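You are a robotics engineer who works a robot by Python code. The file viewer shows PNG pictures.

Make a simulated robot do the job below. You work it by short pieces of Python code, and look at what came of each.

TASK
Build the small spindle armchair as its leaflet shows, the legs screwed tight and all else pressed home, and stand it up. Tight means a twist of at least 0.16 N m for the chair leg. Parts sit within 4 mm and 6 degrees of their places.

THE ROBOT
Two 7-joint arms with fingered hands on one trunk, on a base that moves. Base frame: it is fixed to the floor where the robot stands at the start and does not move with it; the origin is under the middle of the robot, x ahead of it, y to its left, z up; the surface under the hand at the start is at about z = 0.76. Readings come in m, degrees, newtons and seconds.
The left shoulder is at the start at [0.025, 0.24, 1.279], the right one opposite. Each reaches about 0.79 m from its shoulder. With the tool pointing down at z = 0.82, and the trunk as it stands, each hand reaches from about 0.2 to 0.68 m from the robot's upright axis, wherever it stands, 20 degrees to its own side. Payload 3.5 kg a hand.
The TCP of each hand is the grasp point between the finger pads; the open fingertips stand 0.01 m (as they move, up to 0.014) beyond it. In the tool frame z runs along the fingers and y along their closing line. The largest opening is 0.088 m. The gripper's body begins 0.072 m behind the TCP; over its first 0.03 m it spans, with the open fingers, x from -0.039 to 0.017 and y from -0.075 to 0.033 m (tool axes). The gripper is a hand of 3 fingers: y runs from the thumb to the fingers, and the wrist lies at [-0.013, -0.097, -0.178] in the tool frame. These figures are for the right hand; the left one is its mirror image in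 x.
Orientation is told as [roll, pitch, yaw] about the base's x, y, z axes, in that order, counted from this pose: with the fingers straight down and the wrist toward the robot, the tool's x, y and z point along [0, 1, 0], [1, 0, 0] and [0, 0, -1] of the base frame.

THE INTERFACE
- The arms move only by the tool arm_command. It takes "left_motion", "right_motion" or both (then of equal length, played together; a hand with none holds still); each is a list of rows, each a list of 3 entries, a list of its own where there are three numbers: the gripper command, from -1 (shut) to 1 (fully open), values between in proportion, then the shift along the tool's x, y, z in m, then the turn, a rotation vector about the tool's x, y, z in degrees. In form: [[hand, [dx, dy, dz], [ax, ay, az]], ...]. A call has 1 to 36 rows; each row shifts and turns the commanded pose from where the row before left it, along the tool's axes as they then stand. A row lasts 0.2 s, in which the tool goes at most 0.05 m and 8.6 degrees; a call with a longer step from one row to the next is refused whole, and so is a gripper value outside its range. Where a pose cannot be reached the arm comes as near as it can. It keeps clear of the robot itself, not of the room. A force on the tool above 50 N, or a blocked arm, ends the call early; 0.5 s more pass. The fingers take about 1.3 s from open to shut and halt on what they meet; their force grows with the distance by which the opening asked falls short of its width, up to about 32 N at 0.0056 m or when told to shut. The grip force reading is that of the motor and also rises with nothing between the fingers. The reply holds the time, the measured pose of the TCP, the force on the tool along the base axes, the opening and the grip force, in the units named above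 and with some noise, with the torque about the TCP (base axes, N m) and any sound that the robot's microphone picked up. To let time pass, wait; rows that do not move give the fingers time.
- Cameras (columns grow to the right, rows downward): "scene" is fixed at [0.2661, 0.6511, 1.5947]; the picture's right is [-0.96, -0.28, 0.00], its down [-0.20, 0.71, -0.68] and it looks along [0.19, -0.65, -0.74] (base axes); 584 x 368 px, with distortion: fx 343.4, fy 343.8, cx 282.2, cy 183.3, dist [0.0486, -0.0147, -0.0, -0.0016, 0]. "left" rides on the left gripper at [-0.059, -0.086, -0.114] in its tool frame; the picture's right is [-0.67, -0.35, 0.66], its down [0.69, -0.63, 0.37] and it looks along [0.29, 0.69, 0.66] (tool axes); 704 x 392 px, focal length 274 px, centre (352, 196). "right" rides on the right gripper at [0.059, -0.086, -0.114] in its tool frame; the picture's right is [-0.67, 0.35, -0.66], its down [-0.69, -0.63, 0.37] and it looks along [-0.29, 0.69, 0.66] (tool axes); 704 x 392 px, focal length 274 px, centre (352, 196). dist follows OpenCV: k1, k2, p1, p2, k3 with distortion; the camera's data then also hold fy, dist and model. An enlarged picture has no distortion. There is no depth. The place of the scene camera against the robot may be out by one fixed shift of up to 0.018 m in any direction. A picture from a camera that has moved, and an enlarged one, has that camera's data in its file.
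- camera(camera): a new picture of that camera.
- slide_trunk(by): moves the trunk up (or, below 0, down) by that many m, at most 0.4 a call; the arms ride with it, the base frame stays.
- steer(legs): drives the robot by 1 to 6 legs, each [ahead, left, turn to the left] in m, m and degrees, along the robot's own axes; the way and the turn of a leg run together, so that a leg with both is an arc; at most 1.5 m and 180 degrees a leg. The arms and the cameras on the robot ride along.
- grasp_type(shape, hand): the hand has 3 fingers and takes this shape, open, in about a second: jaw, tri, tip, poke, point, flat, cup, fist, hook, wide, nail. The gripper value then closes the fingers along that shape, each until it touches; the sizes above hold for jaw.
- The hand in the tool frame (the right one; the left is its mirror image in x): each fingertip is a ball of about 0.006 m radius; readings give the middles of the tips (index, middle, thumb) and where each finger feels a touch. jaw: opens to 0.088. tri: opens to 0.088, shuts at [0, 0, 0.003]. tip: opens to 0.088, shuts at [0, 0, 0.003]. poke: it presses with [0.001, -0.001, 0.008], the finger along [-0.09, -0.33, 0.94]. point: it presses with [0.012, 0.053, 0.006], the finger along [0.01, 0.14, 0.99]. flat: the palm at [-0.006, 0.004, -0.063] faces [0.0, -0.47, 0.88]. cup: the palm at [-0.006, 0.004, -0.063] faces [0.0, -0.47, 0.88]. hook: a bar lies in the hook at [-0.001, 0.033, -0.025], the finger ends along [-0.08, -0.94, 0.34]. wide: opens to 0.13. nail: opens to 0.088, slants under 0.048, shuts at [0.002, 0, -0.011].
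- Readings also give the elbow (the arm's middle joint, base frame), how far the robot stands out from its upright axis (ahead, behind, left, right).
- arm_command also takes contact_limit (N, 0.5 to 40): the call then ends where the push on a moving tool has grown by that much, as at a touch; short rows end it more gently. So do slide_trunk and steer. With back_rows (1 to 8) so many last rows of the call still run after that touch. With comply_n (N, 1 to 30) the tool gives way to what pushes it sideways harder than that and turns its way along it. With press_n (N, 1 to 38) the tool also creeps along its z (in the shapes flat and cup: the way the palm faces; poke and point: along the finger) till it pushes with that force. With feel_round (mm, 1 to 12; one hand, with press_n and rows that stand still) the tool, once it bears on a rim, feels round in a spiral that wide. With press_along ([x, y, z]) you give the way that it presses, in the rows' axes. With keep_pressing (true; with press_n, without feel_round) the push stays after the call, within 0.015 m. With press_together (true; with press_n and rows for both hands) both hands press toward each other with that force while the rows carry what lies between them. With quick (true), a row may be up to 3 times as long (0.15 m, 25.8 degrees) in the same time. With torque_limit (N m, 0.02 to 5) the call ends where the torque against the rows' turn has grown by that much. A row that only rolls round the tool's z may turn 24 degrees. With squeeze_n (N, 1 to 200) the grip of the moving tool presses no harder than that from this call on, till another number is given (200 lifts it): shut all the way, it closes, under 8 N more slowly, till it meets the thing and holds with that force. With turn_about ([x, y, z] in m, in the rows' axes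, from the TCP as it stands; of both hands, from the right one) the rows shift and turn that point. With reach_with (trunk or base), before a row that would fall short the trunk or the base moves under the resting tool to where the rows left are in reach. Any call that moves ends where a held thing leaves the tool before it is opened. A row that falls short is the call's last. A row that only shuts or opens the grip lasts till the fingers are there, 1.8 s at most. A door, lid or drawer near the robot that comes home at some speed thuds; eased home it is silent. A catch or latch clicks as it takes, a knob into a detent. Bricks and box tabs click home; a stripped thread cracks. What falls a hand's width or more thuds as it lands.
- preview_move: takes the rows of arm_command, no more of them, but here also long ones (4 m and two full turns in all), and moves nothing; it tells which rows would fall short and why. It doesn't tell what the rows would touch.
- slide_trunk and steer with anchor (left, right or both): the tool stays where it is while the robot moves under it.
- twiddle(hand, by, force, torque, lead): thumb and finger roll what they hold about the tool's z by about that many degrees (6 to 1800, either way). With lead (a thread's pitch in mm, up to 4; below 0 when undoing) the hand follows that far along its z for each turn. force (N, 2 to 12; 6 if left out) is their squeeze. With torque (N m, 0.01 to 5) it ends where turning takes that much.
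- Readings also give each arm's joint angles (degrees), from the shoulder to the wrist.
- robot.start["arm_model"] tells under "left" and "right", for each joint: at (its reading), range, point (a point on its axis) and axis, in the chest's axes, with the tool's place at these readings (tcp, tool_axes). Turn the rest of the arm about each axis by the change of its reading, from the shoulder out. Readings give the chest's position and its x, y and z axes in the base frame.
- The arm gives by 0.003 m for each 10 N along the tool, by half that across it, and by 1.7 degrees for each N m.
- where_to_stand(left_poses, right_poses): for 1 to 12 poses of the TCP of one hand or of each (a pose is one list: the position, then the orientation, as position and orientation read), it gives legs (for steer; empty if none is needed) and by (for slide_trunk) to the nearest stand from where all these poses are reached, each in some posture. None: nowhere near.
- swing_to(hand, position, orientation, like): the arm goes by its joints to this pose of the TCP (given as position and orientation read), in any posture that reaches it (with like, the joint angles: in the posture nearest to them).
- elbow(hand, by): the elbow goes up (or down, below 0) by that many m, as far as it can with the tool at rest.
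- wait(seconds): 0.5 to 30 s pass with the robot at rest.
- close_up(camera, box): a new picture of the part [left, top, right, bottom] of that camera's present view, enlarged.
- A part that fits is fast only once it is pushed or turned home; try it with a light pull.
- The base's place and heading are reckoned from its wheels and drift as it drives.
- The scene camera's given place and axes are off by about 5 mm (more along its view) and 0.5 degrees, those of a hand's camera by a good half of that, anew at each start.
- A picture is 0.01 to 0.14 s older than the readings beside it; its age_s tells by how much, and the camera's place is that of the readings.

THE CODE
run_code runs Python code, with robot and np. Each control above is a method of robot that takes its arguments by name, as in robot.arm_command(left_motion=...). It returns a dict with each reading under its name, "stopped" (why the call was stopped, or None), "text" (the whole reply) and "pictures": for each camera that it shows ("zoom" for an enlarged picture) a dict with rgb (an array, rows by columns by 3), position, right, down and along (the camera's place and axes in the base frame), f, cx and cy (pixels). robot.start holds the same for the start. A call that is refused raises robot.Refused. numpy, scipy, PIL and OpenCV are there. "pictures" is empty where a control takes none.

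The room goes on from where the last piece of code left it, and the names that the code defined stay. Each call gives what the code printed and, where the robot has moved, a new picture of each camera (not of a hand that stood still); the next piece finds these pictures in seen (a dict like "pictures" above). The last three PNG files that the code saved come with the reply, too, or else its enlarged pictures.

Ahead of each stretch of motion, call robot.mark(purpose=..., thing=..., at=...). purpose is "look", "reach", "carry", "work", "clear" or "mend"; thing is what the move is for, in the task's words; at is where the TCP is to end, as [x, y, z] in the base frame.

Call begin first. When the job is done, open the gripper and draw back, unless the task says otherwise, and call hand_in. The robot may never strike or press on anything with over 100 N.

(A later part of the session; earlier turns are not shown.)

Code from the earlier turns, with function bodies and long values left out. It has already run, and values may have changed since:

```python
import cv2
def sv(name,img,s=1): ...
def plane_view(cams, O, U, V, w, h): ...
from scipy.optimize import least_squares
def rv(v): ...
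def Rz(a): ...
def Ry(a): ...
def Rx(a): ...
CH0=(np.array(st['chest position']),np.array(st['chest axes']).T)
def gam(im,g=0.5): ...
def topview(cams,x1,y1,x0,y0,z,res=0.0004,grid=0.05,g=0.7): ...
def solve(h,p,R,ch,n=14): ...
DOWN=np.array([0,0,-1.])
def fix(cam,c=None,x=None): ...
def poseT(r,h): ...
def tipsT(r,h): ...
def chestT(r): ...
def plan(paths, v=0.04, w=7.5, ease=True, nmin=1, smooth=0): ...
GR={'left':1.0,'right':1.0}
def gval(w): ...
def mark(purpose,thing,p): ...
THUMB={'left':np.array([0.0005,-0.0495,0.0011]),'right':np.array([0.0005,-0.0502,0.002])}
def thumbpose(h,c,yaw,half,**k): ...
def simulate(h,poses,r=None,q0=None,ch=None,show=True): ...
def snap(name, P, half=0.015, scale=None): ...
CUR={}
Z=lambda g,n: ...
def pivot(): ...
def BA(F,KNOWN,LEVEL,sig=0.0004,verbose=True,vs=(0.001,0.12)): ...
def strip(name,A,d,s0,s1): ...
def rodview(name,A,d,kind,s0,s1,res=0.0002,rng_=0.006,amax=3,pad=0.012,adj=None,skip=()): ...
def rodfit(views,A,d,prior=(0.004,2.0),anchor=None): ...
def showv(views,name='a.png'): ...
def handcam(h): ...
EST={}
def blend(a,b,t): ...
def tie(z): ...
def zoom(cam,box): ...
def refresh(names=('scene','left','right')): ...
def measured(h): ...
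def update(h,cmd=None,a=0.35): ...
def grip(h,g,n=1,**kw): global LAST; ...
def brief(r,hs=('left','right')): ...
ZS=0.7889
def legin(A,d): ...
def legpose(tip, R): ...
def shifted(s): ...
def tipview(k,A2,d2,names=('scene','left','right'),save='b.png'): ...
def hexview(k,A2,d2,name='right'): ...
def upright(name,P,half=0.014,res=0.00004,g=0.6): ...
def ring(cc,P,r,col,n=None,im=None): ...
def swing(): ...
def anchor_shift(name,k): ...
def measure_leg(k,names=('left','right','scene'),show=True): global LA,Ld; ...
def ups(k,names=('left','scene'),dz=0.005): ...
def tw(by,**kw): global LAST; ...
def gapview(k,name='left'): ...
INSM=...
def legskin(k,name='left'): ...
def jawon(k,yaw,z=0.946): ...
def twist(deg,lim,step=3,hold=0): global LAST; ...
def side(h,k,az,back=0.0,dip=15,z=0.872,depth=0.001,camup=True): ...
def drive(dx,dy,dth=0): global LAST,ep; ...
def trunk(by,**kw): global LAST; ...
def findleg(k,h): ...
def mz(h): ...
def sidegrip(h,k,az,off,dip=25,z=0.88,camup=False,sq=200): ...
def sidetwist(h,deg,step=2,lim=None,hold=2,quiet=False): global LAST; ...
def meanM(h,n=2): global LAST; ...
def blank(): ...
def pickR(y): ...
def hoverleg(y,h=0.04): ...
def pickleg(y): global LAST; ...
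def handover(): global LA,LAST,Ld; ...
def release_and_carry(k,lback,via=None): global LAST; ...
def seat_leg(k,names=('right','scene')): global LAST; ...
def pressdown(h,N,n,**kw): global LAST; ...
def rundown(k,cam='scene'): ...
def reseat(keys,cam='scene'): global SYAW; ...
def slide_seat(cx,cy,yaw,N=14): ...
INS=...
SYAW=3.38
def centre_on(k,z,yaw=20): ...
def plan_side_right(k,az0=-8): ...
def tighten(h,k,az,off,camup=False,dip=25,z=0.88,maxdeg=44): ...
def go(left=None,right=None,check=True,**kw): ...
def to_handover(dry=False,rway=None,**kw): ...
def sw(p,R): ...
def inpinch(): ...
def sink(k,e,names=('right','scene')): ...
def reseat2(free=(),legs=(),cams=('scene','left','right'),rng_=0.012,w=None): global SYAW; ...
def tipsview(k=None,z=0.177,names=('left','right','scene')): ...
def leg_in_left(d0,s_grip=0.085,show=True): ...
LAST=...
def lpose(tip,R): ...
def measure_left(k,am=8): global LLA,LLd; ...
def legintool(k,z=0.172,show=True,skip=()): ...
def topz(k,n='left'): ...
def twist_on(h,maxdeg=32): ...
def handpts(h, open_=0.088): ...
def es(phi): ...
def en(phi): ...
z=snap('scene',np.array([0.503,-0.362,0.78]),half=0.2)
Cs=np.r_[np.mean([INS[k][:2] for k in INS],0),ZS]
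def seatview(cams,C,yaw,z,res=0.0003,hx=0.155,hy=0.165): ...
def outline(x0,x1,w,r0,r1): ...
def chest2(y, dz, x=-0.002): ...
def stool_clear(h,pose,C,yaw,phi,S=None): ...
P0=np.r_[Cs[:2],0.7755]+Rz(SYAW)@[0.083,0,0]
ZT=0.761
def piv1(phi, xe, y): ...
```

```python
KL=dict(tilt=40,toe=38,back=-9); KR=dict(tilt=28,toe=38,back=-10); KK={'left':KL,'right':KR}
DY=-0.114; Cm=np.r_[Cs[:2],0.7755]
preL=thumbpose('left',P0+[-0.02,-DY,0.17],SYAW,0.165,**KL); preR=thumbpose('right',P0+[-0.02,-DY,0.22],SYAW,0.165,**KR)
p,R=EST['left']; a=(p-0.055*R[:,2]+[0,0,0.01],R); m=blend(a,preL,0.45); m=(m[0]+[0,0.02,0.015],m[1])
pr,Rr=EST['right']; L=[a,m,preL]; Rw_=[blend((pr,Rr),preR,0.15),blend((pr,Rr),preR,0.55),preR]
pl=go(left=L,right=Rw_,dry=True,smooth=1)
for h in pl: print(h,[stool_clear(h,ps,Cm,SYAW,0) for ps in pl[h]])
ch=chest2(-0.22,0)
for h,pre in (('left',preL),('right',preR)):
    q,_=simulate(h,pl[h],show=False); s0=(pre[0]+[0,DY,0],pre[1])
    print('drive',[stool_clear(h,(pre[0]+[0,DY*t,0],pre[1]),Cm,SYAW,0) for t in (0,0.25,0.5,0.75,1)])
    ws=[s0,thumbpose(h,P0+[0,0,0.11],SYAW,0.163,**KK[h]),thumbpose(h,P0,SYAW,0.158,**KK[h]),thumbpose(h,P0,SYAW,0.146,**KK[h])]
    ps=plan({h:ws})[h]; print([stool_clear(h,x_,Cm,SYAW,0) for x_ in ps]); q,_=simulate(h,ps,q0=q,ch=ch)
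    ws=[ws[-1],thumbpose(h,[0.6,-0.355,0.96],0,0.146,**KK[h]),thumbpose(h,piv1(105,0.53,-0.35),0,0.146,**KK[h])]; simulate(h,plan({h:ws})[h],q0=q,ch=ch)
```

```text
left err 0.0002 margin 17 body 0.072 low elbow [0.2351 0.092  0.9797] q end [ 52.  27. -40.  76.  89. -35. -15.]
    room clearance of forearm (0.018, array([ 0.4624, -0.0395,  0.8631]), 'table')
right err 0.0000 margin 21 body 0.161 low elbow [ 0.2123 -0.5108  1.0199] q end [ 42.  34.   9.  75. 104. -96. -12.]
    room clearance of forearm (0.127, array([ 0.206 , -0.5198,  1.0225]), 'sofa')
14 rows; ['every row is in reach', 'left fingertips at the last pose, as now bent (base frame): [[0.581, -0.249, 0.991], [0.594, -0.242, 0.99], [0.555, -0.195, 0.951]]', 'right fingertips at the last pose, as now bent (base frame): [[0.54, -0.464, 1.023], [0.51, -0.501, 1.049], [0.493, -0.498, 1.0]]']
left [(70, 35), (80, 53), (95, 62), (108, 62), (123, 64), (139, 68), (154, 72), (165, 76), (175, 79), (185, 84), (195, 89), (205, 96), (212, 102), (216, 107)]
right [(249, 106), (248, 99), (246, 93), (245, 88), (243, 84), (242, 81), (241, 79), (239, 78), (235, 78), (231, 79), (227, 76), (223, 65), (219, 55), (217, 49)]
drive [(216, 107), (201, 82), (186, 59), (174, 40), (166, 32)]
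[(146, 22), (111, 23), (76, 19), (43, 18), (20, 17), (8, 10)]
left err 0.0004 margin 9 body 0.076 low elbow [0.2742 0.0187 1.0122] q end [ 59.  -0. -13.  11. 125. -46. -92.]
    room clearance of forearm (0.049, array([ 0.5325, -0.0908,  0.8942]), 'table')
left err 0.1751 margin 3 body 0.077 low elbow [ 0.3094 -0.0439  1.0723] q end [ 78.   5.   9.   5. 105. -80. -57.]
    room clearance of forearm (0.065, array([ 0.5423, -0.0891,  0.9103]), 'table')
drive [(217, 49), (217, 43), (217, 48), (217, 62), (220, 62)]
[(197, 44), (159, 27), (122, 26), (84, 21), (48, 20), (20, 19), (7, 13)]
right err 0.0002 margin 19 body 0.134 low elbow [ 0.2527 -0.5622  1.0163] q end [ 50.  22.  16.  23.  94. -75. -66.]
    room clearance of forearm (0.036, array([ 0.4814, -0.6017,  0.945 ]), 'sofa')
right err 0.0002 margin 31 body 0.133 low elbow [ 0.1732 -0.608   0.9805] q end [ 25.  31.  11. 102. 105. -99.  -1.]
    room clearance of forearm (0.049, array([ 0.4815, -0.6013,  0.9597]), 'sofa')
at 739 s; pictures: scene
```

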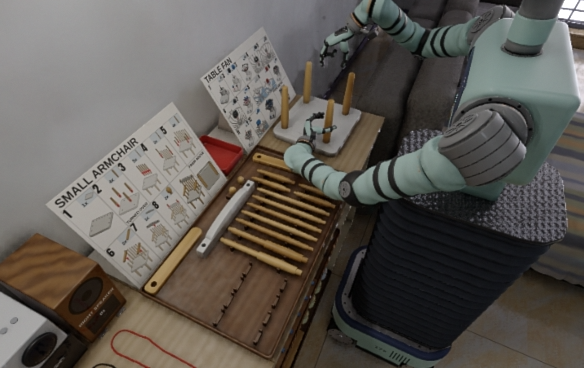

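```python
for dz in (-0.03,-0.045):
  ch=chest2(-0.22,dz); print(dz)
  for h,pre in (('left',preL),('right',preR)):
    q,_=simulate(h,pl[h],show=False); s0=(pre[0]+[0,DY,dz],pre[1])
    ws=[s0,thumbpose(h,P0+[0,0,0.09],SYAW,0.163,**KK[h]),thumbpose(h,P0,SYAW,0.158,**KK[h]),thumbpose(h,P0,SYAW,0.146,**KK[h])]
    ps=plan({h:ws})[h]; q,_=simulate(h,ps,q0=q,ch=ch)
    ws=[ws[-1],thumbpose(h,[0.6,-0.355,0.96],0,0.146,**KK[h]),thumbpose(h,piv1(105,0.53,-0.35),0,0.146,**KK[h])]; q,_=simulate(h,plan({h:ws})[h],q0=q,ch=ch)
    k2=dict(KK[h]); k2['back']=15; c2=piv1(105,0.53,-0.35)+0.1*es(105)
    ws=[ws[-1],thumbpose(h,c2,0,0.146,**KK[h]),thumbpose(h,[0.44,-0.345,0.96],0,0.146,**k2),thumbpose(h,[0.43,-0.34,0.94],0,0.146,**k2)]; q,_=simulate(h,plan({h:ws})[h],q0=q,ch=ch)
```

```text
-0.03
left err 0.0002 margin 31 body 0.094 low elbow [0.2757 0.0219 0.9751] q end [ 50.   8. -27.  42. 112. -37. -66.]
    room clearance of forearm (0.049, array([ 0.5328, -0.0908,  0.8939]), 'table')
left err 0.0001 margin 30 body 0.103 low elbow [0.2783 0.0277 0.9781] q end [ 47.  39. -41. 114.  55. -47.  36.]
    room clearance of forearm (0.07, array([ 0.5329, -0.0898,  0.9154]), 'table')
left err 0.0001 margin 20 body 0.149 low elbow [0.1689 0.1618 0.939 ] q end [ 25.  34. -39. 124.  26. -31.  17.]
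    room clearance of forearm (0.123, array([0.1976, 0.1566, 0.9525]), 'table')
right err 0.0002 margin 40 body 0.134 low elbow [ 0.2585 -0.5472  0.9767] q end [ 43.  22.  13.  43.  94. -80. -51.]
    room clearance of forearm (0.023, array([ 0.4771, -0.6031,  0.9328]), 'sofa')
right err 0.0001 margin 39 body 0.135 low elbow [ 0.1852 -0.6226  0.9628] q end [ 28.  35.  11. 105. 108. -99.   5.]
    room clearance of forearm (0.039, array([ 0.4236, -0.5897,  0.9566]), 'sofa')
right err 0.0000 margin 23 body 0.133 low elbow [ 0.0945 -0.5564  0.8942] q end [ 10.  17.  20. 121. 100. -89. -27.]
    room clearance of forearm (0.002, array([ 0.1233, -0.5734,  0.9074]), 'sofa')
-0.045
left err 0.0002 margin 34 body 0.102 low elbow [0.277  0.0357 0.9579] q end [ 49.  11. -31.  49. 108. -35. -58.]
    room clearance of forearm (0.049, array([ 0.5328, -0.0908,  0.8939]), 'table')
left err 0.0001 margin 28 body 0.110 low elbow [0.2819 0.0413 0.9637] q end [ 48.  39. -40. 116.  56. -49.  39.]
    room clearance of forearm (0.07, array([ 0.5329, -0.0898,  0.9154]), 'table')
left err 0.0000 margin 18 body 0.159 low elbow [0.1785 0.1637 0.9279] q end [ 27.  35. -38. 126.  27. -34.  20.]
    room clearance of forearm (0.109, array([0.1902, 0.1606, 0.9326]), 'table')
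right err 0.0001 margin 45 body 0.135 low elbow [ 0.2541 -0.551   0.9552] q end [ 42.  22.  13.  50.  94. -81. -45.]
    room clearance of forearm (0.018, array([ 0.4207, -0.5907,  0.9352]), 'sofa')
right err 0.0000 margin 38 body 0.137 low elbow [ 0.1918 -0.6292  0.9545] q end [  29.   37.   11.  106.  109. -100.    7.]
    room clearance of forearm (0.031, array([ 0.4226, -0.5914,  0.9488]), 'sofa')
right err 0.0000 margin 21 body 0.136 low elbow [ 0.1023 -0.5632  0.882 ] q end [ 12.  19.  21. 123. 100. -90. -23.]
    room clearance of forearm (-0.01, array([ 0.1307, -0.58  ,  0.896 ]), 'sofa')
at 739 s; pictures: none, as the robot has not moved
```

```python
mark('reach','seat',thumbpose('left',P0,SYAW,0.146,**KL)[0])
LAST=robot.grasp_type(shape='jaw',hand='right'); GR['right']=1
go(left=L,right=Rw_,gl=lambda t:gval(0.06) if t<0.25 else 1,gr=1,smooth=1); assert not LAST['stopped']
drive(0,DY); trunk(-0.03); brief(LAST)
reseat2([],['FL','FR','NR','NL'],cams=('scene',),rng_=0.006)
for n in ('left','right'):
    refresh((n,))
    for k in INS:
        v=rodview(n,INS[k]+[0,0,0.169],DOWN,'leg',0.01,0.165,amax=1.5)
        if v and v['score']>4: print(n,k,'off',np.round(v['n']*v['a']*1000,1),round(v['score'],1))
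```

```text
t 744.1 stopped: None | trunk [-0.284, 0.17]
  left T [ 0.6003 -0.1179  0.9736] rpy [ -8.6 -34.  -49.4] F [0. 0. 0.] M [0.01 0.   0.  ] w 0.087 grip 0.0 q [52, 27, -40, 77, 88, -35, -14]
  right T [ 0.5918 -0.3868  1.0159] rpy [  8.6 -21.4  45.8] F [-0.6  0.5  0.1] M [-0.04 -0.02  0.  ] w 0.0858 grip 0.1 q [42, 34, 9, 75, 104, -96, -12]
   off target left [0.4 0.4 0.2] mm [0.1 0.2 0.1] elbow [0.2803 0.2151 1.0452]
   off target right [ 1.7 -1.2  0.3] mm [-0.1  0.2  0.1] elbow [ 0.2439 -0.4895  1.0379]
base [-0.0002 -0.2208  0.    ] -9.8 None
chest [ 0.0044 -0.2203  1.1782] None
t 747.0 stopped: None | trunk [-0.254, 0.2]
  left T [ 0.6011 -0.2317  0.9447] rpy [ -8.4 -34.1 -49.4] F [-0.1 -0.1 -0.7] M [-0.02 -0.01  0.  ] w 0.087 grip 0.1 q [52, 28, -39, 80, 85, -36, -10]
  right T [ 0.5925 -0.4995  0.9858] rpy [  8.4 -21.5  45.8] F [-0.5 -0.9 -0.3] M [0.01 0.01 0.02] w 0.0858 grip 0.1 q [41, 47, -6, 78, 113, -80, -15]
seat [ 0.5032 -0.3628 -2.7919] res [] [('FR', 'scene'), ('NR', 'scene'), ('NL', 'scene')] [ 0.  0. -0. -0.] moved {'FL': [0.4, -0.6], 'FR': [0.1, -0.6], 'NL': [0.4, -0.4], 'NR': [0.1, -0.4]}
left FL off [1.5 1.5 0. ] 7.5
left FR off [2.3 0.8 0. ] 7.8
right FL off [ 0.2 -0.1  0. ] 6.0
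right FR off [ 0.1 -0.2  0. ] 6.5
at 747 s; pictures: scene, right, left, 1854_zoom.png, 1855_zoom.png, 1856_zoom.png
```

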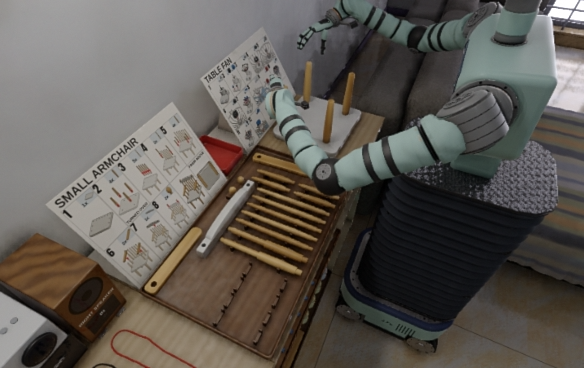

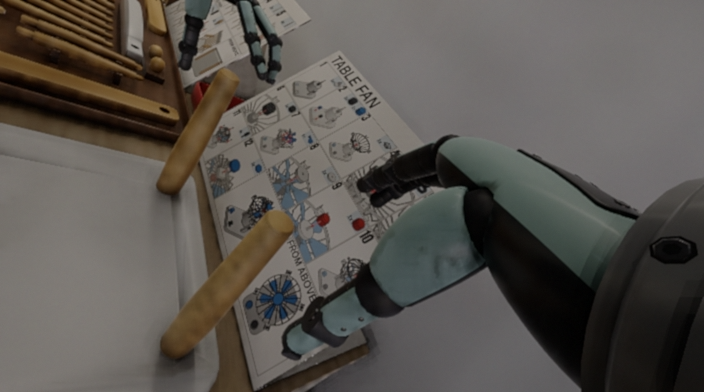

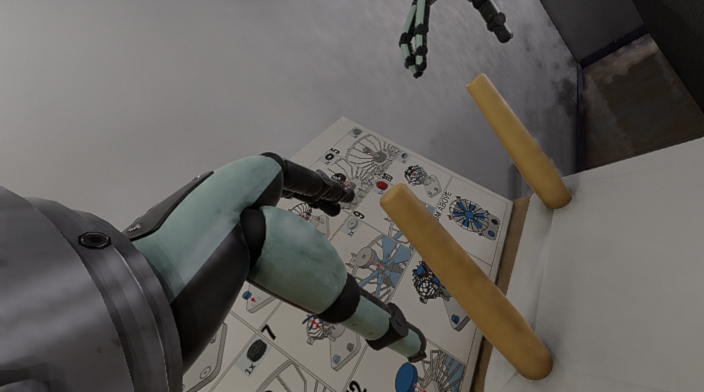

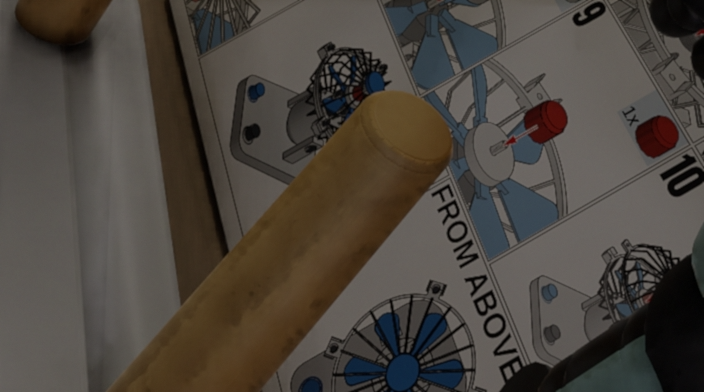

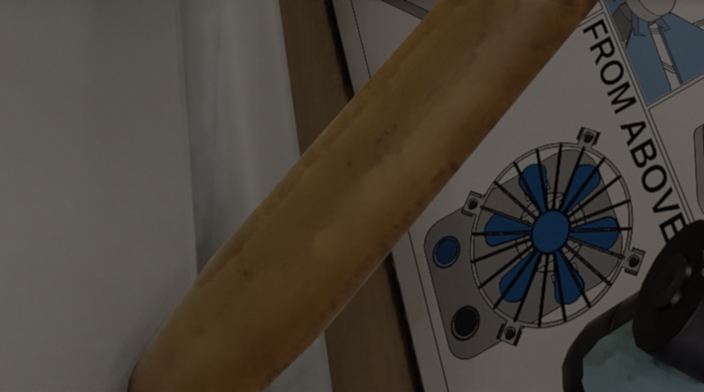

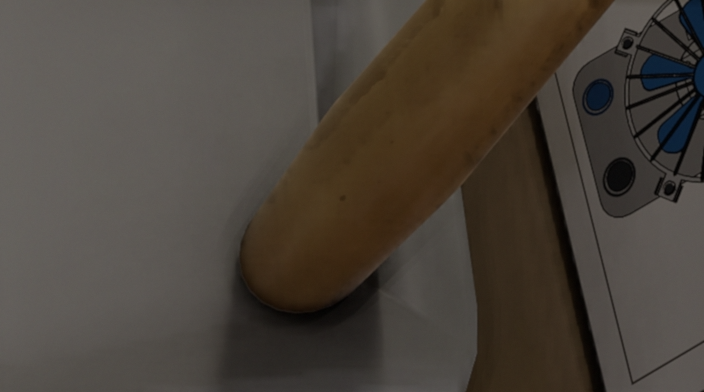

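```python
Cs=np.r_[np.mean([INS[k][:2] for k in INS],0),ZS]; Cm=np.r_[Cs[:2],0.7755]; P0=Cm+Rz(SYAW)@[0.082,0,0]
W={h:[thumbpose(h,P0+[-0.004,0,0.09],SYAW,0.163,**KK[h]),thumbpose(h,P0+[0,0,0.025],SYAW,0.16,**KK[h])] for h in KK}
go(left=W['left'],right=W['right'],v=0.03,smooth=1); print(tipsT(LAST,'left'),tipsT(LAST,'right'))
refresh(); sv('c.png',gam(snap('scene',np.array([0.58,-0.36,0.82]),half=0.2)['rgb'],0.7),2)
```

```text
t 748.9 stopped: None | trunk [-0.254, 0.2]
  left T [ 0.6164 -0.2387  0.8275] rpy [ -8.8 -34.2 -49.6] F [-0.5  0.1  0. ] M [-0.03 -0.01  0.02] w 0.087 grip 0.1 q [48, 13, -31, 54, 105, -36, -52]
  right T [ 0.609  -0.4933  0.8176] rpy [  8.5 -21.5  45.8] F [ 0.5 -0.2  0.7] M [-0.01  0.02  0.01] w 0.0858 grip 0.1 q [40, 32, -5, 51, 109, -73, -46]
   off target left [-2.3 -1.  -0.5] mm [-0.1  0.1 -0.1] elbow [0.2734 0.0392 0.9711]
   off target right [-0.3  1.5 -2. ] mm [-0.   0.1  0.2] elbow [ 0.2427 -0.5904  0.9875]
[[ 0.6396 -0.2735  0.8528]
 [ 0.6515 -0.2656  0.8519]
 [ 0.5892 -0.2074  0.7977]] [[ 0.6374 -0.4572  0.8345]
 [ 0.6484 -0.4653  0.8324]
 [ 0.5767 -0.5261  0.7985]]
at 749 s; pictures: scene, right, left, c.png
```

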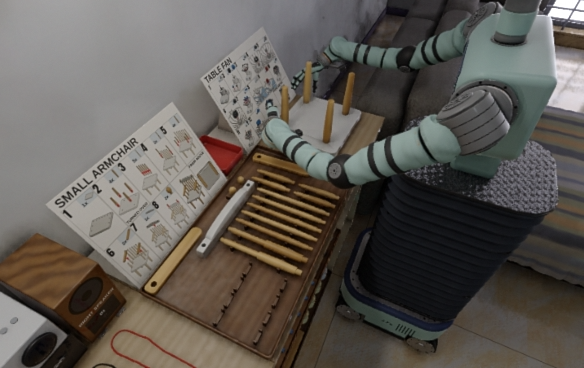

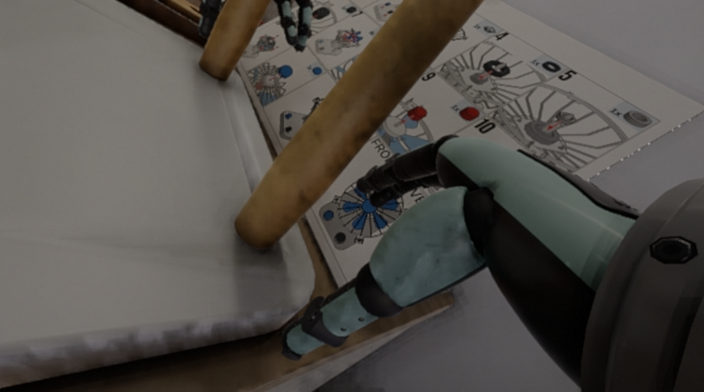

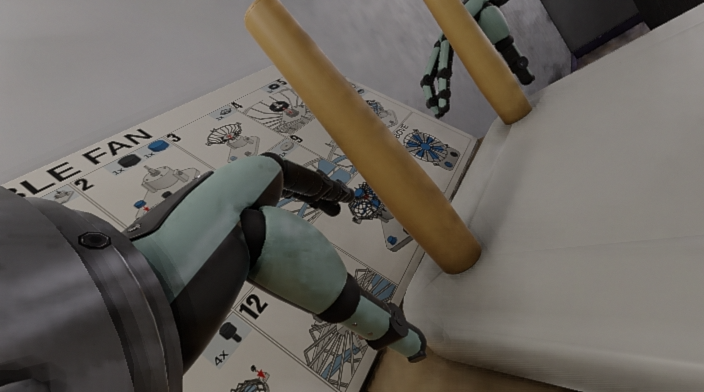

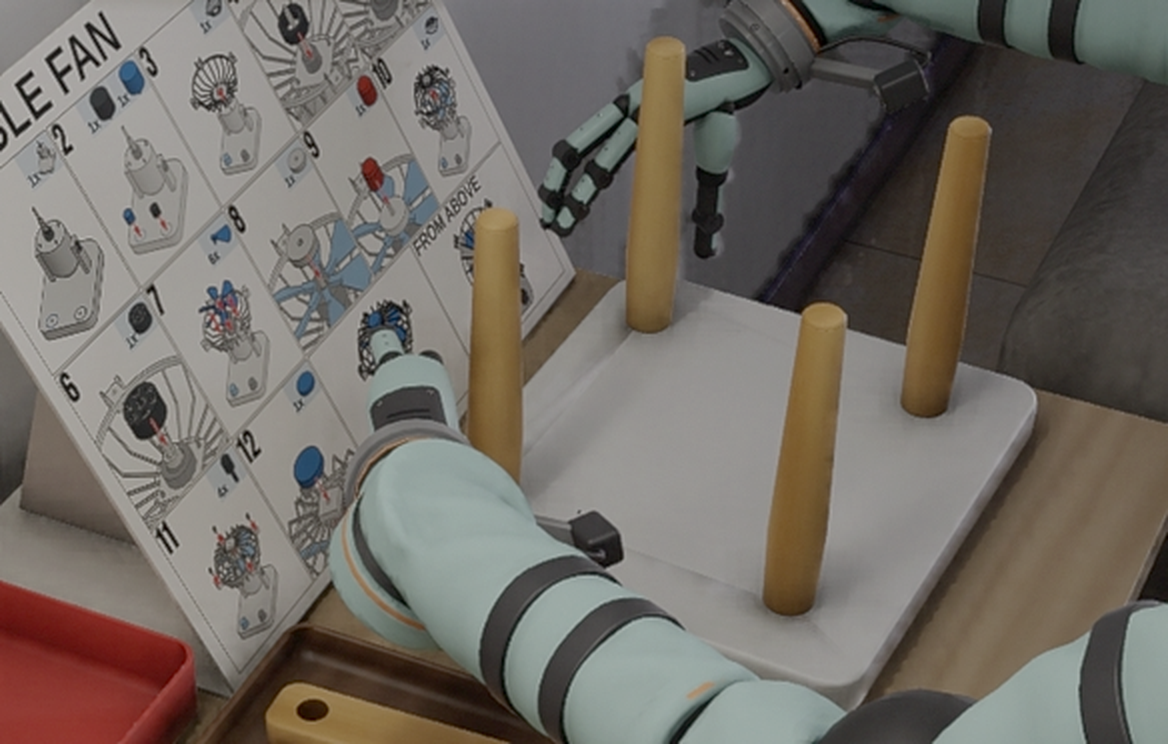

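```python
W={h:[thumbpose(h,P0,SYAW,0.155,**KK[h])] for h in KK}
go(left=W['left'],right=W['right'],v=0.012,contact_limit=5); print(tipsT(LAST,'left')[2],tipsT(LAST,'right')[2],'want',P0+Rz(SYAW)@[0,0.155,0],P0-Rz(SYAW)@[0,0.155,0])
assert not LAST['stopped']
mark('work','seat',EST['left'][0])
LAST=robot.arm_command(left_motion=Z(1,8),right_motion=Z(1,8),press_n=18,press_together=True); brief(LAST); update('left'); update('right')
print(pivot(),LAST['left_fingertips'],LAST['right_fingertips'])
for h in KK: print(h,Rz(-SYAW)@(tipsT(LAST,h)[2]-Cm))
```

```text
t 750.4 stopped: None | trunk [-0.254, 0.2]
  left T [ 0.6194 -0.2433  0.8024] rpy [ -8.8 -34.2 -49.6] F [ 0.5 -0.   0.6] M [0.   0.03 0.  ] w 0.087 grip 0.1 q [49, 9, -26, 45, 109, -38, -63]
  right T [ 0.6101 -0.4894  0.7947] rpy [  8.5 -21.5  45.8] F [0.6 0.  0.2] M [ 0.02  0.   -0.03] w 0.0858 grip 0.0 q [41, 30, -4, 46, 108, -72, -51]
   off target left [ 0.6 -1.2 -1.6] mm [-0.2  0.2 -0.1] elbow [0.2745 0.0163 0.9723]
   off target right [0.4 0.3 0.2] mm [-0.   0.1  0.2] elbow [ 0.2512 -0.5795  0.9817]
[ 0.5922 -0.212   0.7726] [ 0.5779 -0.5223  0.7756] want [ 0.5926 -0.212   0.7755] [ 0.5775 -0.5217  0.7755]
t 752.5 stopped: None | trunk [-0.254, 0.2]
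  left T [ 0.6189 -0.2605  0.8011] rpy [ -8.  -33.1 -50.6] F [-0.3 20.4  3.4] mean [0.35 9.14 2.34] M [ 0.62  0.07 -0.58] w 0.0868 grip 0.0 q [51, 7, -27, 42, 108, -37, -63]
     touch [None, None, [0.002, -0.0524, -0.0033]]
  right T [ 0.6096 -0.4715  0.7951] rpy [  8.  -21.1  46.6] F [ -0.1 -16.3  -0.9] mean [ 0.43 -7.13 -0.07] M [-0.19 -0.01  0.55] w 0.0858 grip 0.1 q [41, 29, -5, 49, 106, -70, -49]
     touch [None, None, [-0.0013, -0.0498, -0.0069]]
(array([ 0.5845, -0.3666,  0.7731]), np.float64(-2.7580237361066064), np.float64(0.29338784757393277)) [[-0.0044, 0.0486, 0.0031], [0.0098, 0.0495, 0.0027], [0.0043, -0.0571, -0.0019]] [[0.0046, 0.0487, 0.0017], [-0.0092, 0.0497, 0.0023], [-0.0052, -0.056, -0.001]]
left [ 0.0813  0.1469 -0.0045]
right [ 0.0815 -0.1465 -0.0003]
at 752 s; pictures: scene, right, left
```

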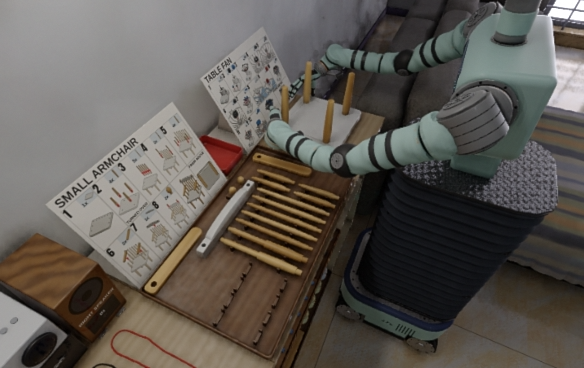

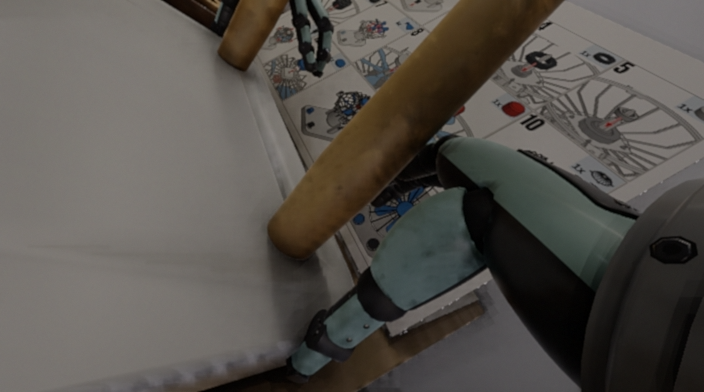

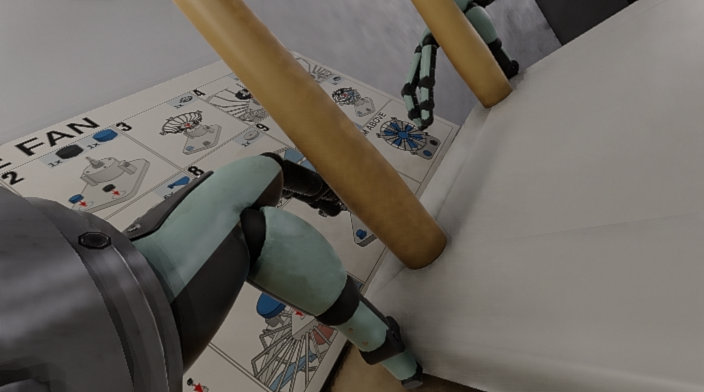

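```python
def carry4(cs,N=20,v=0.02,**kw):
    # cs: (centre, yaw, extra pitch about the thumbs' line); the hands keep their present stance on the thumbs' line
    c_,yw,sep=pivot(); W={}
    for h in ('left','right'):
        p,R=poseT(LAST,h); t=tipsT(LAST,h)[2]; s=1 if h=='left' else -1; W[h]=[]
        for cc,y_,rot in cs:
            M=Rz(y_)@Ry(-rot)@Rz(-yw); W[h].append((np.asarray(cc)+Rz(y_)@[0,s*sep/2,0]+M@(p-t),M@R))
    if kw.get('dry'): return go(left=W['left'],right=W['right'],v=v,**kw)
    r=go(left=W['left'],right=W['right'],v=v,press_n=N,press_together=True,**kw)
    print('pivot',pivot(),'thumbs',LAST['left_fingertips'][2],LAST['right_fingertips'][2]); return r
c,yw,sep=pivot(); mark('carry','seat',thumbpose('left',piv1(105,0.53,-0.35),0,0.146,**KL)[0])
carry4([(c+[0,0,0.045],yw,0)],N=20,v=0.012,hold=2)
refresh(); ims=[upright(h,tipsT(LAST,h)[2],half=0.035,res=0.00012)['rgb'] for h in KK]; sv('c.png',np.hstack(ims))
```

```text
t 754.3 stopped: None | trunk [-0.254, 0.2]
  left T [ 0.618  -0.2547  0.8452] rpy [ -7.3 -33.2 -51.3] F [ 2. 24. -8.] mean [ 1.43 24.18 -7.38] M [ 0.44 -0.3  -0.71] w 0.0868 grip 0.2 q [50, 14, -34, 56, 99, -35, -45]
     touch [None, None, [-0.0013, -0.0518, 0.0016]]
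  right T [ 0.6103 -0.4742  0.8357] rpy [  7.8 -21.   46.8] F [ -4.8 -24.   -1.2] mean [ -3.67 -23.53  -1.87] M [-0.26 -0.03  0.71] w 0.0858 grip 0.0 q [39, 33, -6, 58, 106, -72, -40]
     touch [None, None, [0.003, -0.0492, -0.0028]]
   off target left [-0.9  4.3 -2.5] mm [ 0.2 -0.6 -0.3] elbow [0.2798 0.0369 0.9804]
   off target right [ 0.3 -3.1 -1.7] mm [-0.2 -0.   0.1] elbow [ 0.24   -0.5977  0.9837]
pivot (array([ 0.5832, -0.3655,  0.8158]), np.float64(-2.943488474385709), np.float64(0.29212280627943443)) thumbs [0.0007, -0.0535, 0.0005] [-0.0003, -0.0544, 0.0]
at 754 s; pictures: scene, right, left, c.png
```

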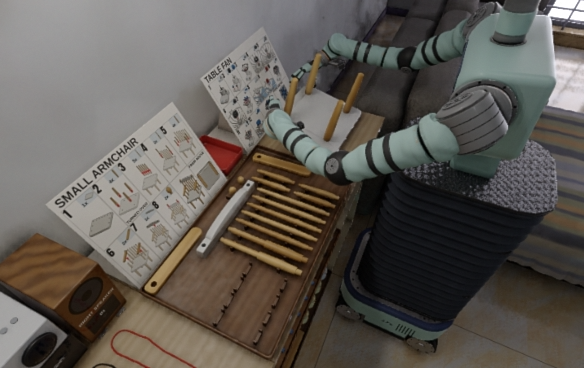

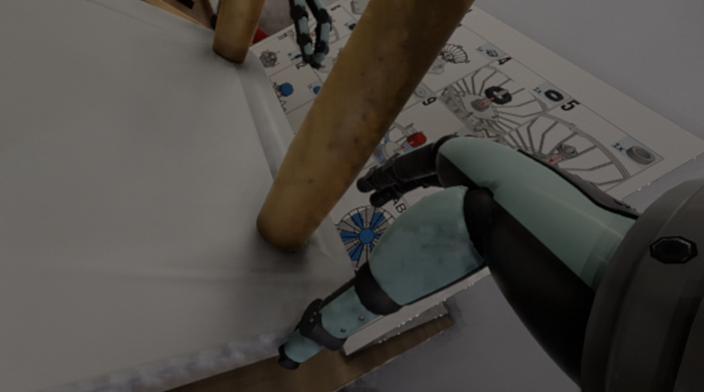

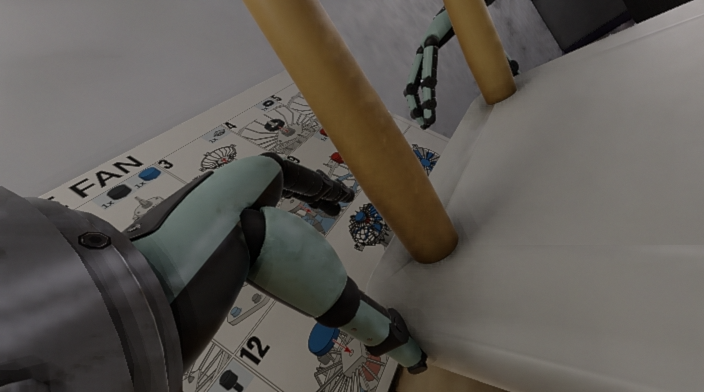

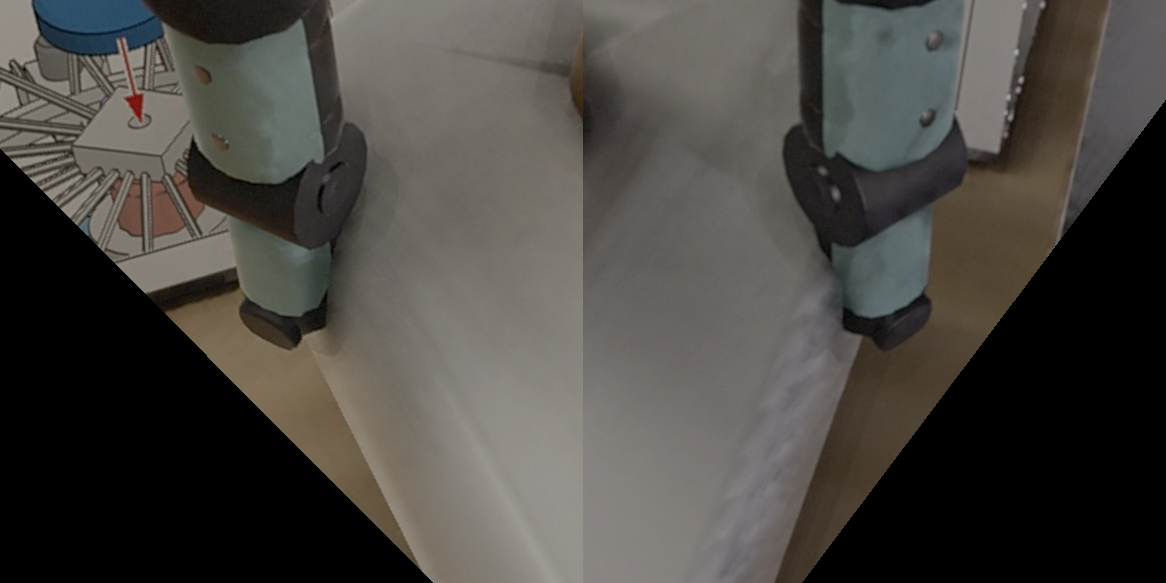

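```python
c,yw,sep=pivot(); XE=0.51
cs=[(np.array([0.592,-0.36,0.89]),-1.8,0),(piv1(62,XE,-0.354),-0.5,0)]
carry4(cs,dry=True,quiet=True); carry4(cs,N=20,v=0.02,hold=2)
def stool_fit(C,yaw,phi,cams=('scene','left','right'),rng_=0.012,am=5,show=True,prior=None):
    refresh(cams); vs=[]
    def legs(x):
        B=Rz(x[3])@Ry(-x[4])@Rx(x[5]); return {k:(x[:3]+B@(INSM[k]*[1,1,0]+[0,0,0.1815]),-B[:,2]) for k in INSM}
    x0=np.r_[C,yaw,phi,0]; Lg=legs(x0)
    for k in Lg:
        for n in cams:
            try: v=rodview(n,*Lg[k],'leg',0.015,0.155,rng_=rng_,amax=am,res=0.0003)
            except Exception: v=None
            if v and v['score']>5: vs.append((k,v))
    def res(x):
        Lg=legs(x); return np.r_[[(Lg[k][0]+s*Lg[k][1]-v['C'])@v['N']/0.001 for k,v in vs for s in v['S']],(x-x0)/[0.03,0.03,0.03,10,10,5]]
    s=least_squares(res,x0,x_scale=[.001]*3+[.3]*3,loss='soft_l1')
    print('stool',np.round(s.x[:3],4),'yaw,phi,roll',np.round(s.x[3:],1),[(k,v['name'][0]) for k,v in vs],'res',np.round(s.fun[:-6],1))
    if show and vs: showv([v for k,v in vs[:8]])
    B=Rz(s.x[3])@Ry(-s.x[4])@Rx(s.x[5])
    for h in KK: print('  ',h,'thumb in stool',np.round(B.T@(tipsT(LAST,h)[2]-s.x[:3]),4))
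    return s.x
c,yw,sep=pivot(); X=stool_fit(c+0.082*es(62),yw,62)
```

```text
left err 0.0000 margin 38 body 0.110 low elbow [0.286  0.0437 0.9828] q end [ 61.  26. -38.  74.  85. -40.  -6.]
    room clearance of forearm (0.105, array([ 0.5352, -0.0953,  0.9499]), 'table')
right err 0.0001 margin 53 body 0.158 low elbow [ 0.2474 -0.5932  0.9864] q end [ 52.  40.  -9.  64. 111. -82. -21.]
    room clearance of forearm (0.06, array([ 0.4194, -0.6035,  0.9798]), 'sofa')
9 rows; ['every row is in reach']
t 757.0 stopped: None | trunk [-0.254, 0.2]
  left T [ 0.6369 -0.2395  0.9921] rpy [ -7.6 -33.1 -48.6] F [-1.2 18.6 -3.9] mean [-1.53 18.72 -5.02] M [ 0.43 -0.12 -0.54] w 0.0868 grip 0.1 q [60, 27, -37, 74, 85, -41, -6]
     touch [None, None, [-0.0022, -0.0503, 0.0024]]
  right T [ 0.6365 -0.4655  0.9803] rpy [  7.5 -21.4  49. ] F [  0.7 -19.3  -5. ] mean [  0.12 -19.4   -5.68] M [-0.18 -0.22  0.59] w 0.0855 grip 0.0 q [51, 41, -9, 64, 111, -82, -21]
     touch [None, None, [0.0025, -0.0473, 0.0015]]
   off target left [1.3 2.6 0.4] mm [-0.1  0.3  0. ] elbow [0.3116 0.0886 1.0408]
   off target right [ 1.3 -3.9 -1. ] mm [ 0.1 -0.4 -0.3] elbow [ 0.2771 -0.613   1.047 ]
pivot (array([ 0.6072, -0.3538,  0.9616]), np.float64(-0.31340968313625206), np.float64(0.29279991021034296)) thumbs [-0.0003, -0.0524, 0.0013] [-0.0003, -0.0499, 0.0013]
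stool [ 0.5665 -0.358   0.8889] yaw,phi,roll [ 1.  60.8  0. ] [('FL', 's'), ('FL', 'l'), ('FR', 's'), ('NL', 's'), ('NR', 's')] res [-0.3 -0.1  0.2  0.5 -0.1 -0.3 -0.1 -0.2  0.2  0.2]
   left thumb in stool [ 0.0857  0.1498 -0.0027]
   right thumb in stool [ 0.081  -0.1429  0.0026]
at 757 s; pictures: scene, right, left, a.png
```

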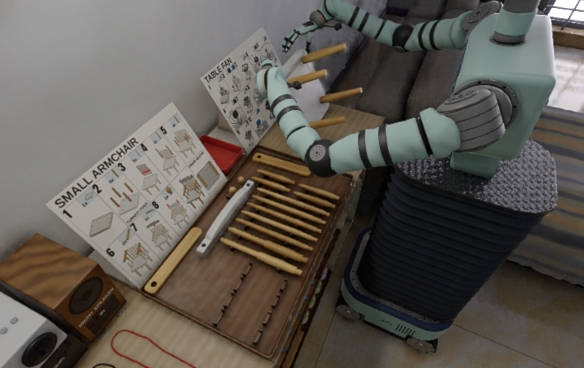

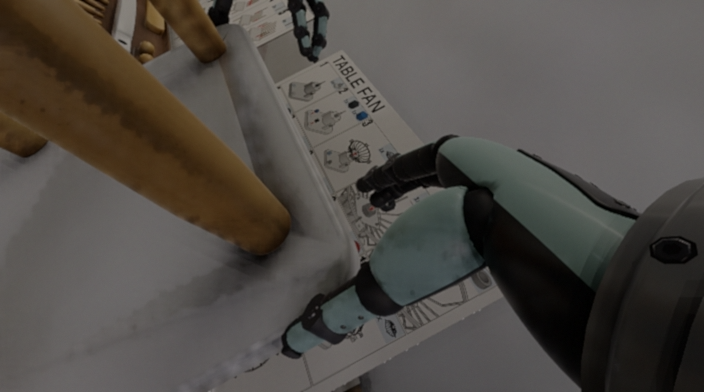

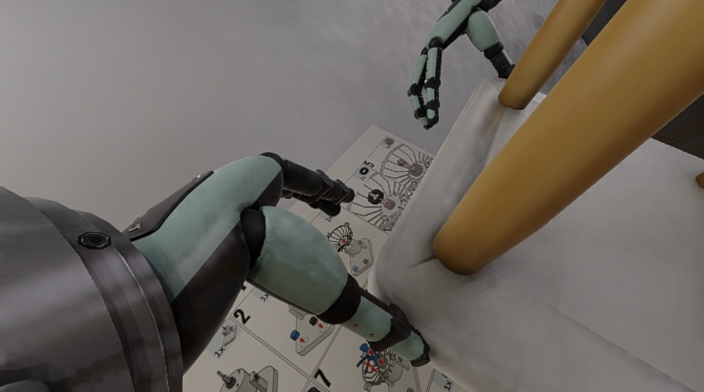

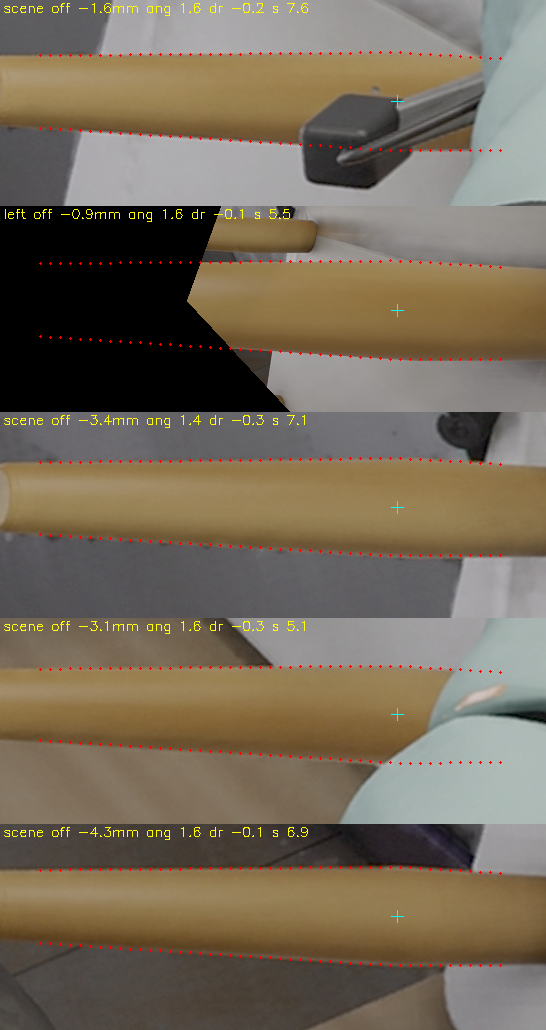

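```python
XE=0.508
def pv(f,dz=0): return piv1(f,XE,-0.353)-0.0015*es(f)+[0,0,dz]
cs=[(pv(70),0,0),(pv(79,-0.001),0,0),(pv(87,-0.0015),0,0),(pv(93,-0.0015),0,0),(pv(101,-0.001),0,0)]
for c_ in cs: print(c_[0])
carry4(cs,dry=True,quiet=True); carry4(cs,N=20,v=0.016,hold=2)
c,yw,sep=pivot(); X=stool_fit(c+0.083*es(101),yw,101)
```

```text
[ 0.5745 -0.353   0.9755]
[ 0.5407 -0.353   0.9823]
[ 0.5101 -0.353   0.9842]
[ 0.4869 -0.353   0.9842]
[ 0.4563 -0.353   0.9823]
left err 0.0001 margin 28 body 0.139 low elbow [0.2607 0.1457 0.9939] q end [ 45.  34. -36. 116.  58. -54.  34.]
    room clearance of forearm (0.149, array([0.2607, 0.1457, 0.9939]), 'table')
right err 0.0001 margin 36 body 0.172 low elbow [ 0.1632 -0.6897  1.0152] q end [ 24.  53.  -1. 108. 112. -77.  -2.]
    room clearance of forearm (0.095, array([ 0.1632, -0.6897,  1.0152]), 'sofa')
9 rows; ['every row is in reach']
t 760.1 stopped: None | trunk [-0.254, 0.2]
  left T [ 0.4848 -0.2409  1.0122] rpy [ -7.4 -33.3 -48.4] F [ 0.7 18.4 -4.6] mean [ 0.23 19.13 -3.93] M [ 0.42 -0.14 -0.62] w 0.0868 grip 0.0 q [45, 34, -36, 116, 58, -55, 34]
     touch [None, None, [-0.001, -0.0512, 0.0023]]
  right T [ 0.4864 -0.4639  1.0021] rpy [  8.  -21.5  49.2] F [ -0.3 -21.3  -5.3] mean [ -0.25 -20.86  -5.74] M [-0.06 -0.21  0.63] w 0.0858 grip 0.1 q [25, 54, -2, 108, 113, -76, -2]
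     touch [None, None, [0.002, -0.0482, 0.0009]]
   off target left [-0.9 -2.5  1.5] mm [-0.  -0.2 -0. ] elbow [0.2562 0.1444 0.9926]
   off target right [0.9 0.2 1.3] mm [0.3 0.3 0.1] elbow [ 0.1569 -0.6946  1.0227]
pivot (array([ 0.4558, -0.3531,  0.9822]), np.float64(0.08411369982002784), np.float64(0.2920998047242482)) thumbs [0.0007, -0.0539, 0.0005] [-0.0002, -0.0505, 0.0013]
stool [ 0.4719 -0.3529  0.8992] yaw,phi,roll [  0.7 100.7   0. ] [('FL', 's'), ('FR', 's')] res [ 0. -0. -0.  0.]
   left thumb in stool [ 0.0842  0.1461 -0.0012]
   right thumb in stool [ 0.0851 -0.146   0.0022]
at 760 s; pictures: scene, right, left, a.png
```

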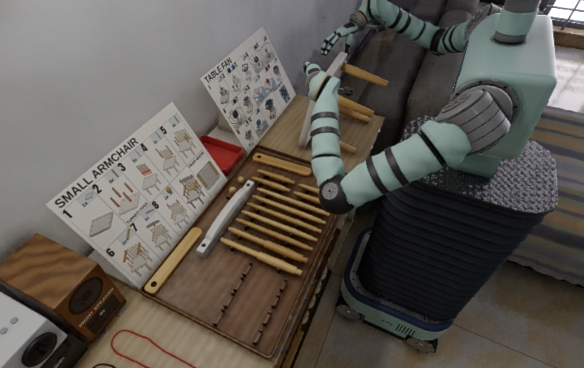

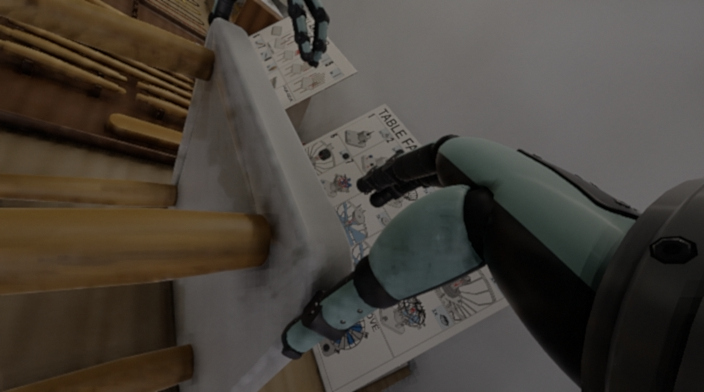

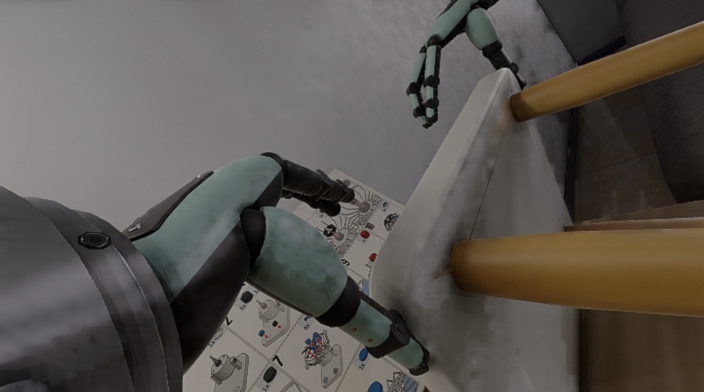

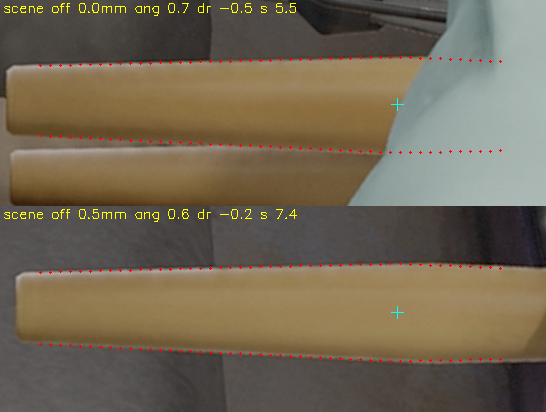

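```python
carry4([(pv(104.8,-0.002),0,0)],N=16,v=0.006,hold=3)
c,yw,sep=pivot(); X=stool_fit(c+0.084*es(104.8),yw,104.8)
```

```text
t 762.2 stopped: None | trunk [-0.254, 0.2]
  left T [ 0.4716 -0.2383  1.0103] rpy [ -7.6 -33.1 -48.2] F [-0.3 15.7  0. ] mean [-0.08 16.6   0.21] M [ 0.45 -0.02 -0.48] w 0.0868 grip 0.0 q [43, 34, -36, 119, 57, -56, 36]
     touch [None, None, [-0.0034, -0.0498, 0.0013]]
  right T [ 0.472  -0.4672  0.9982] rpy [  8.  -21.5  49. ] F [  1.7 -17.7  -4. ] mean [  0.93 -17.87  -3.83] M [-0.14 -0.13  0.53] w 0.0852 grip 0.0 q [22, 55, 0, 111, 113, -75, -2]
     touch [None, None, [0.0028, -0.046, 0.0029]]
   off target left [-0.2  2.4  1.8] mm [-0.   0.3  0.2] elbow [0.2506 0.1473 0.99  ]
   off target right [ 0.5 -2.6  1.1] mm [-0.  -0.  -0.1] elbow [ 0.1467 -0.696   1.0195]
pivot (array([ 0.4423, -0.3536,  0.9802]), np.float64(0.0349053722574963), np.float64(0.29306995365023814)) thumbs [-0.0009, -0.0517, 0.001] [0.0005, -0.0482, 0.0017]
stool [ 0.4642 -0.3534  0.8973] yaw,phi,roll [  1.1 104.5   0.1] [('FL', 's'), ('FR', 's')] res [-0. -0.  0.  0.]
   left thumb in stool [ 0.0862  0.1468 -0.0028]
   right thumb in stool [ 0.0853 -0.1462  0.0035]
at 762 s; pictures: scene, right, left, a.png
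```

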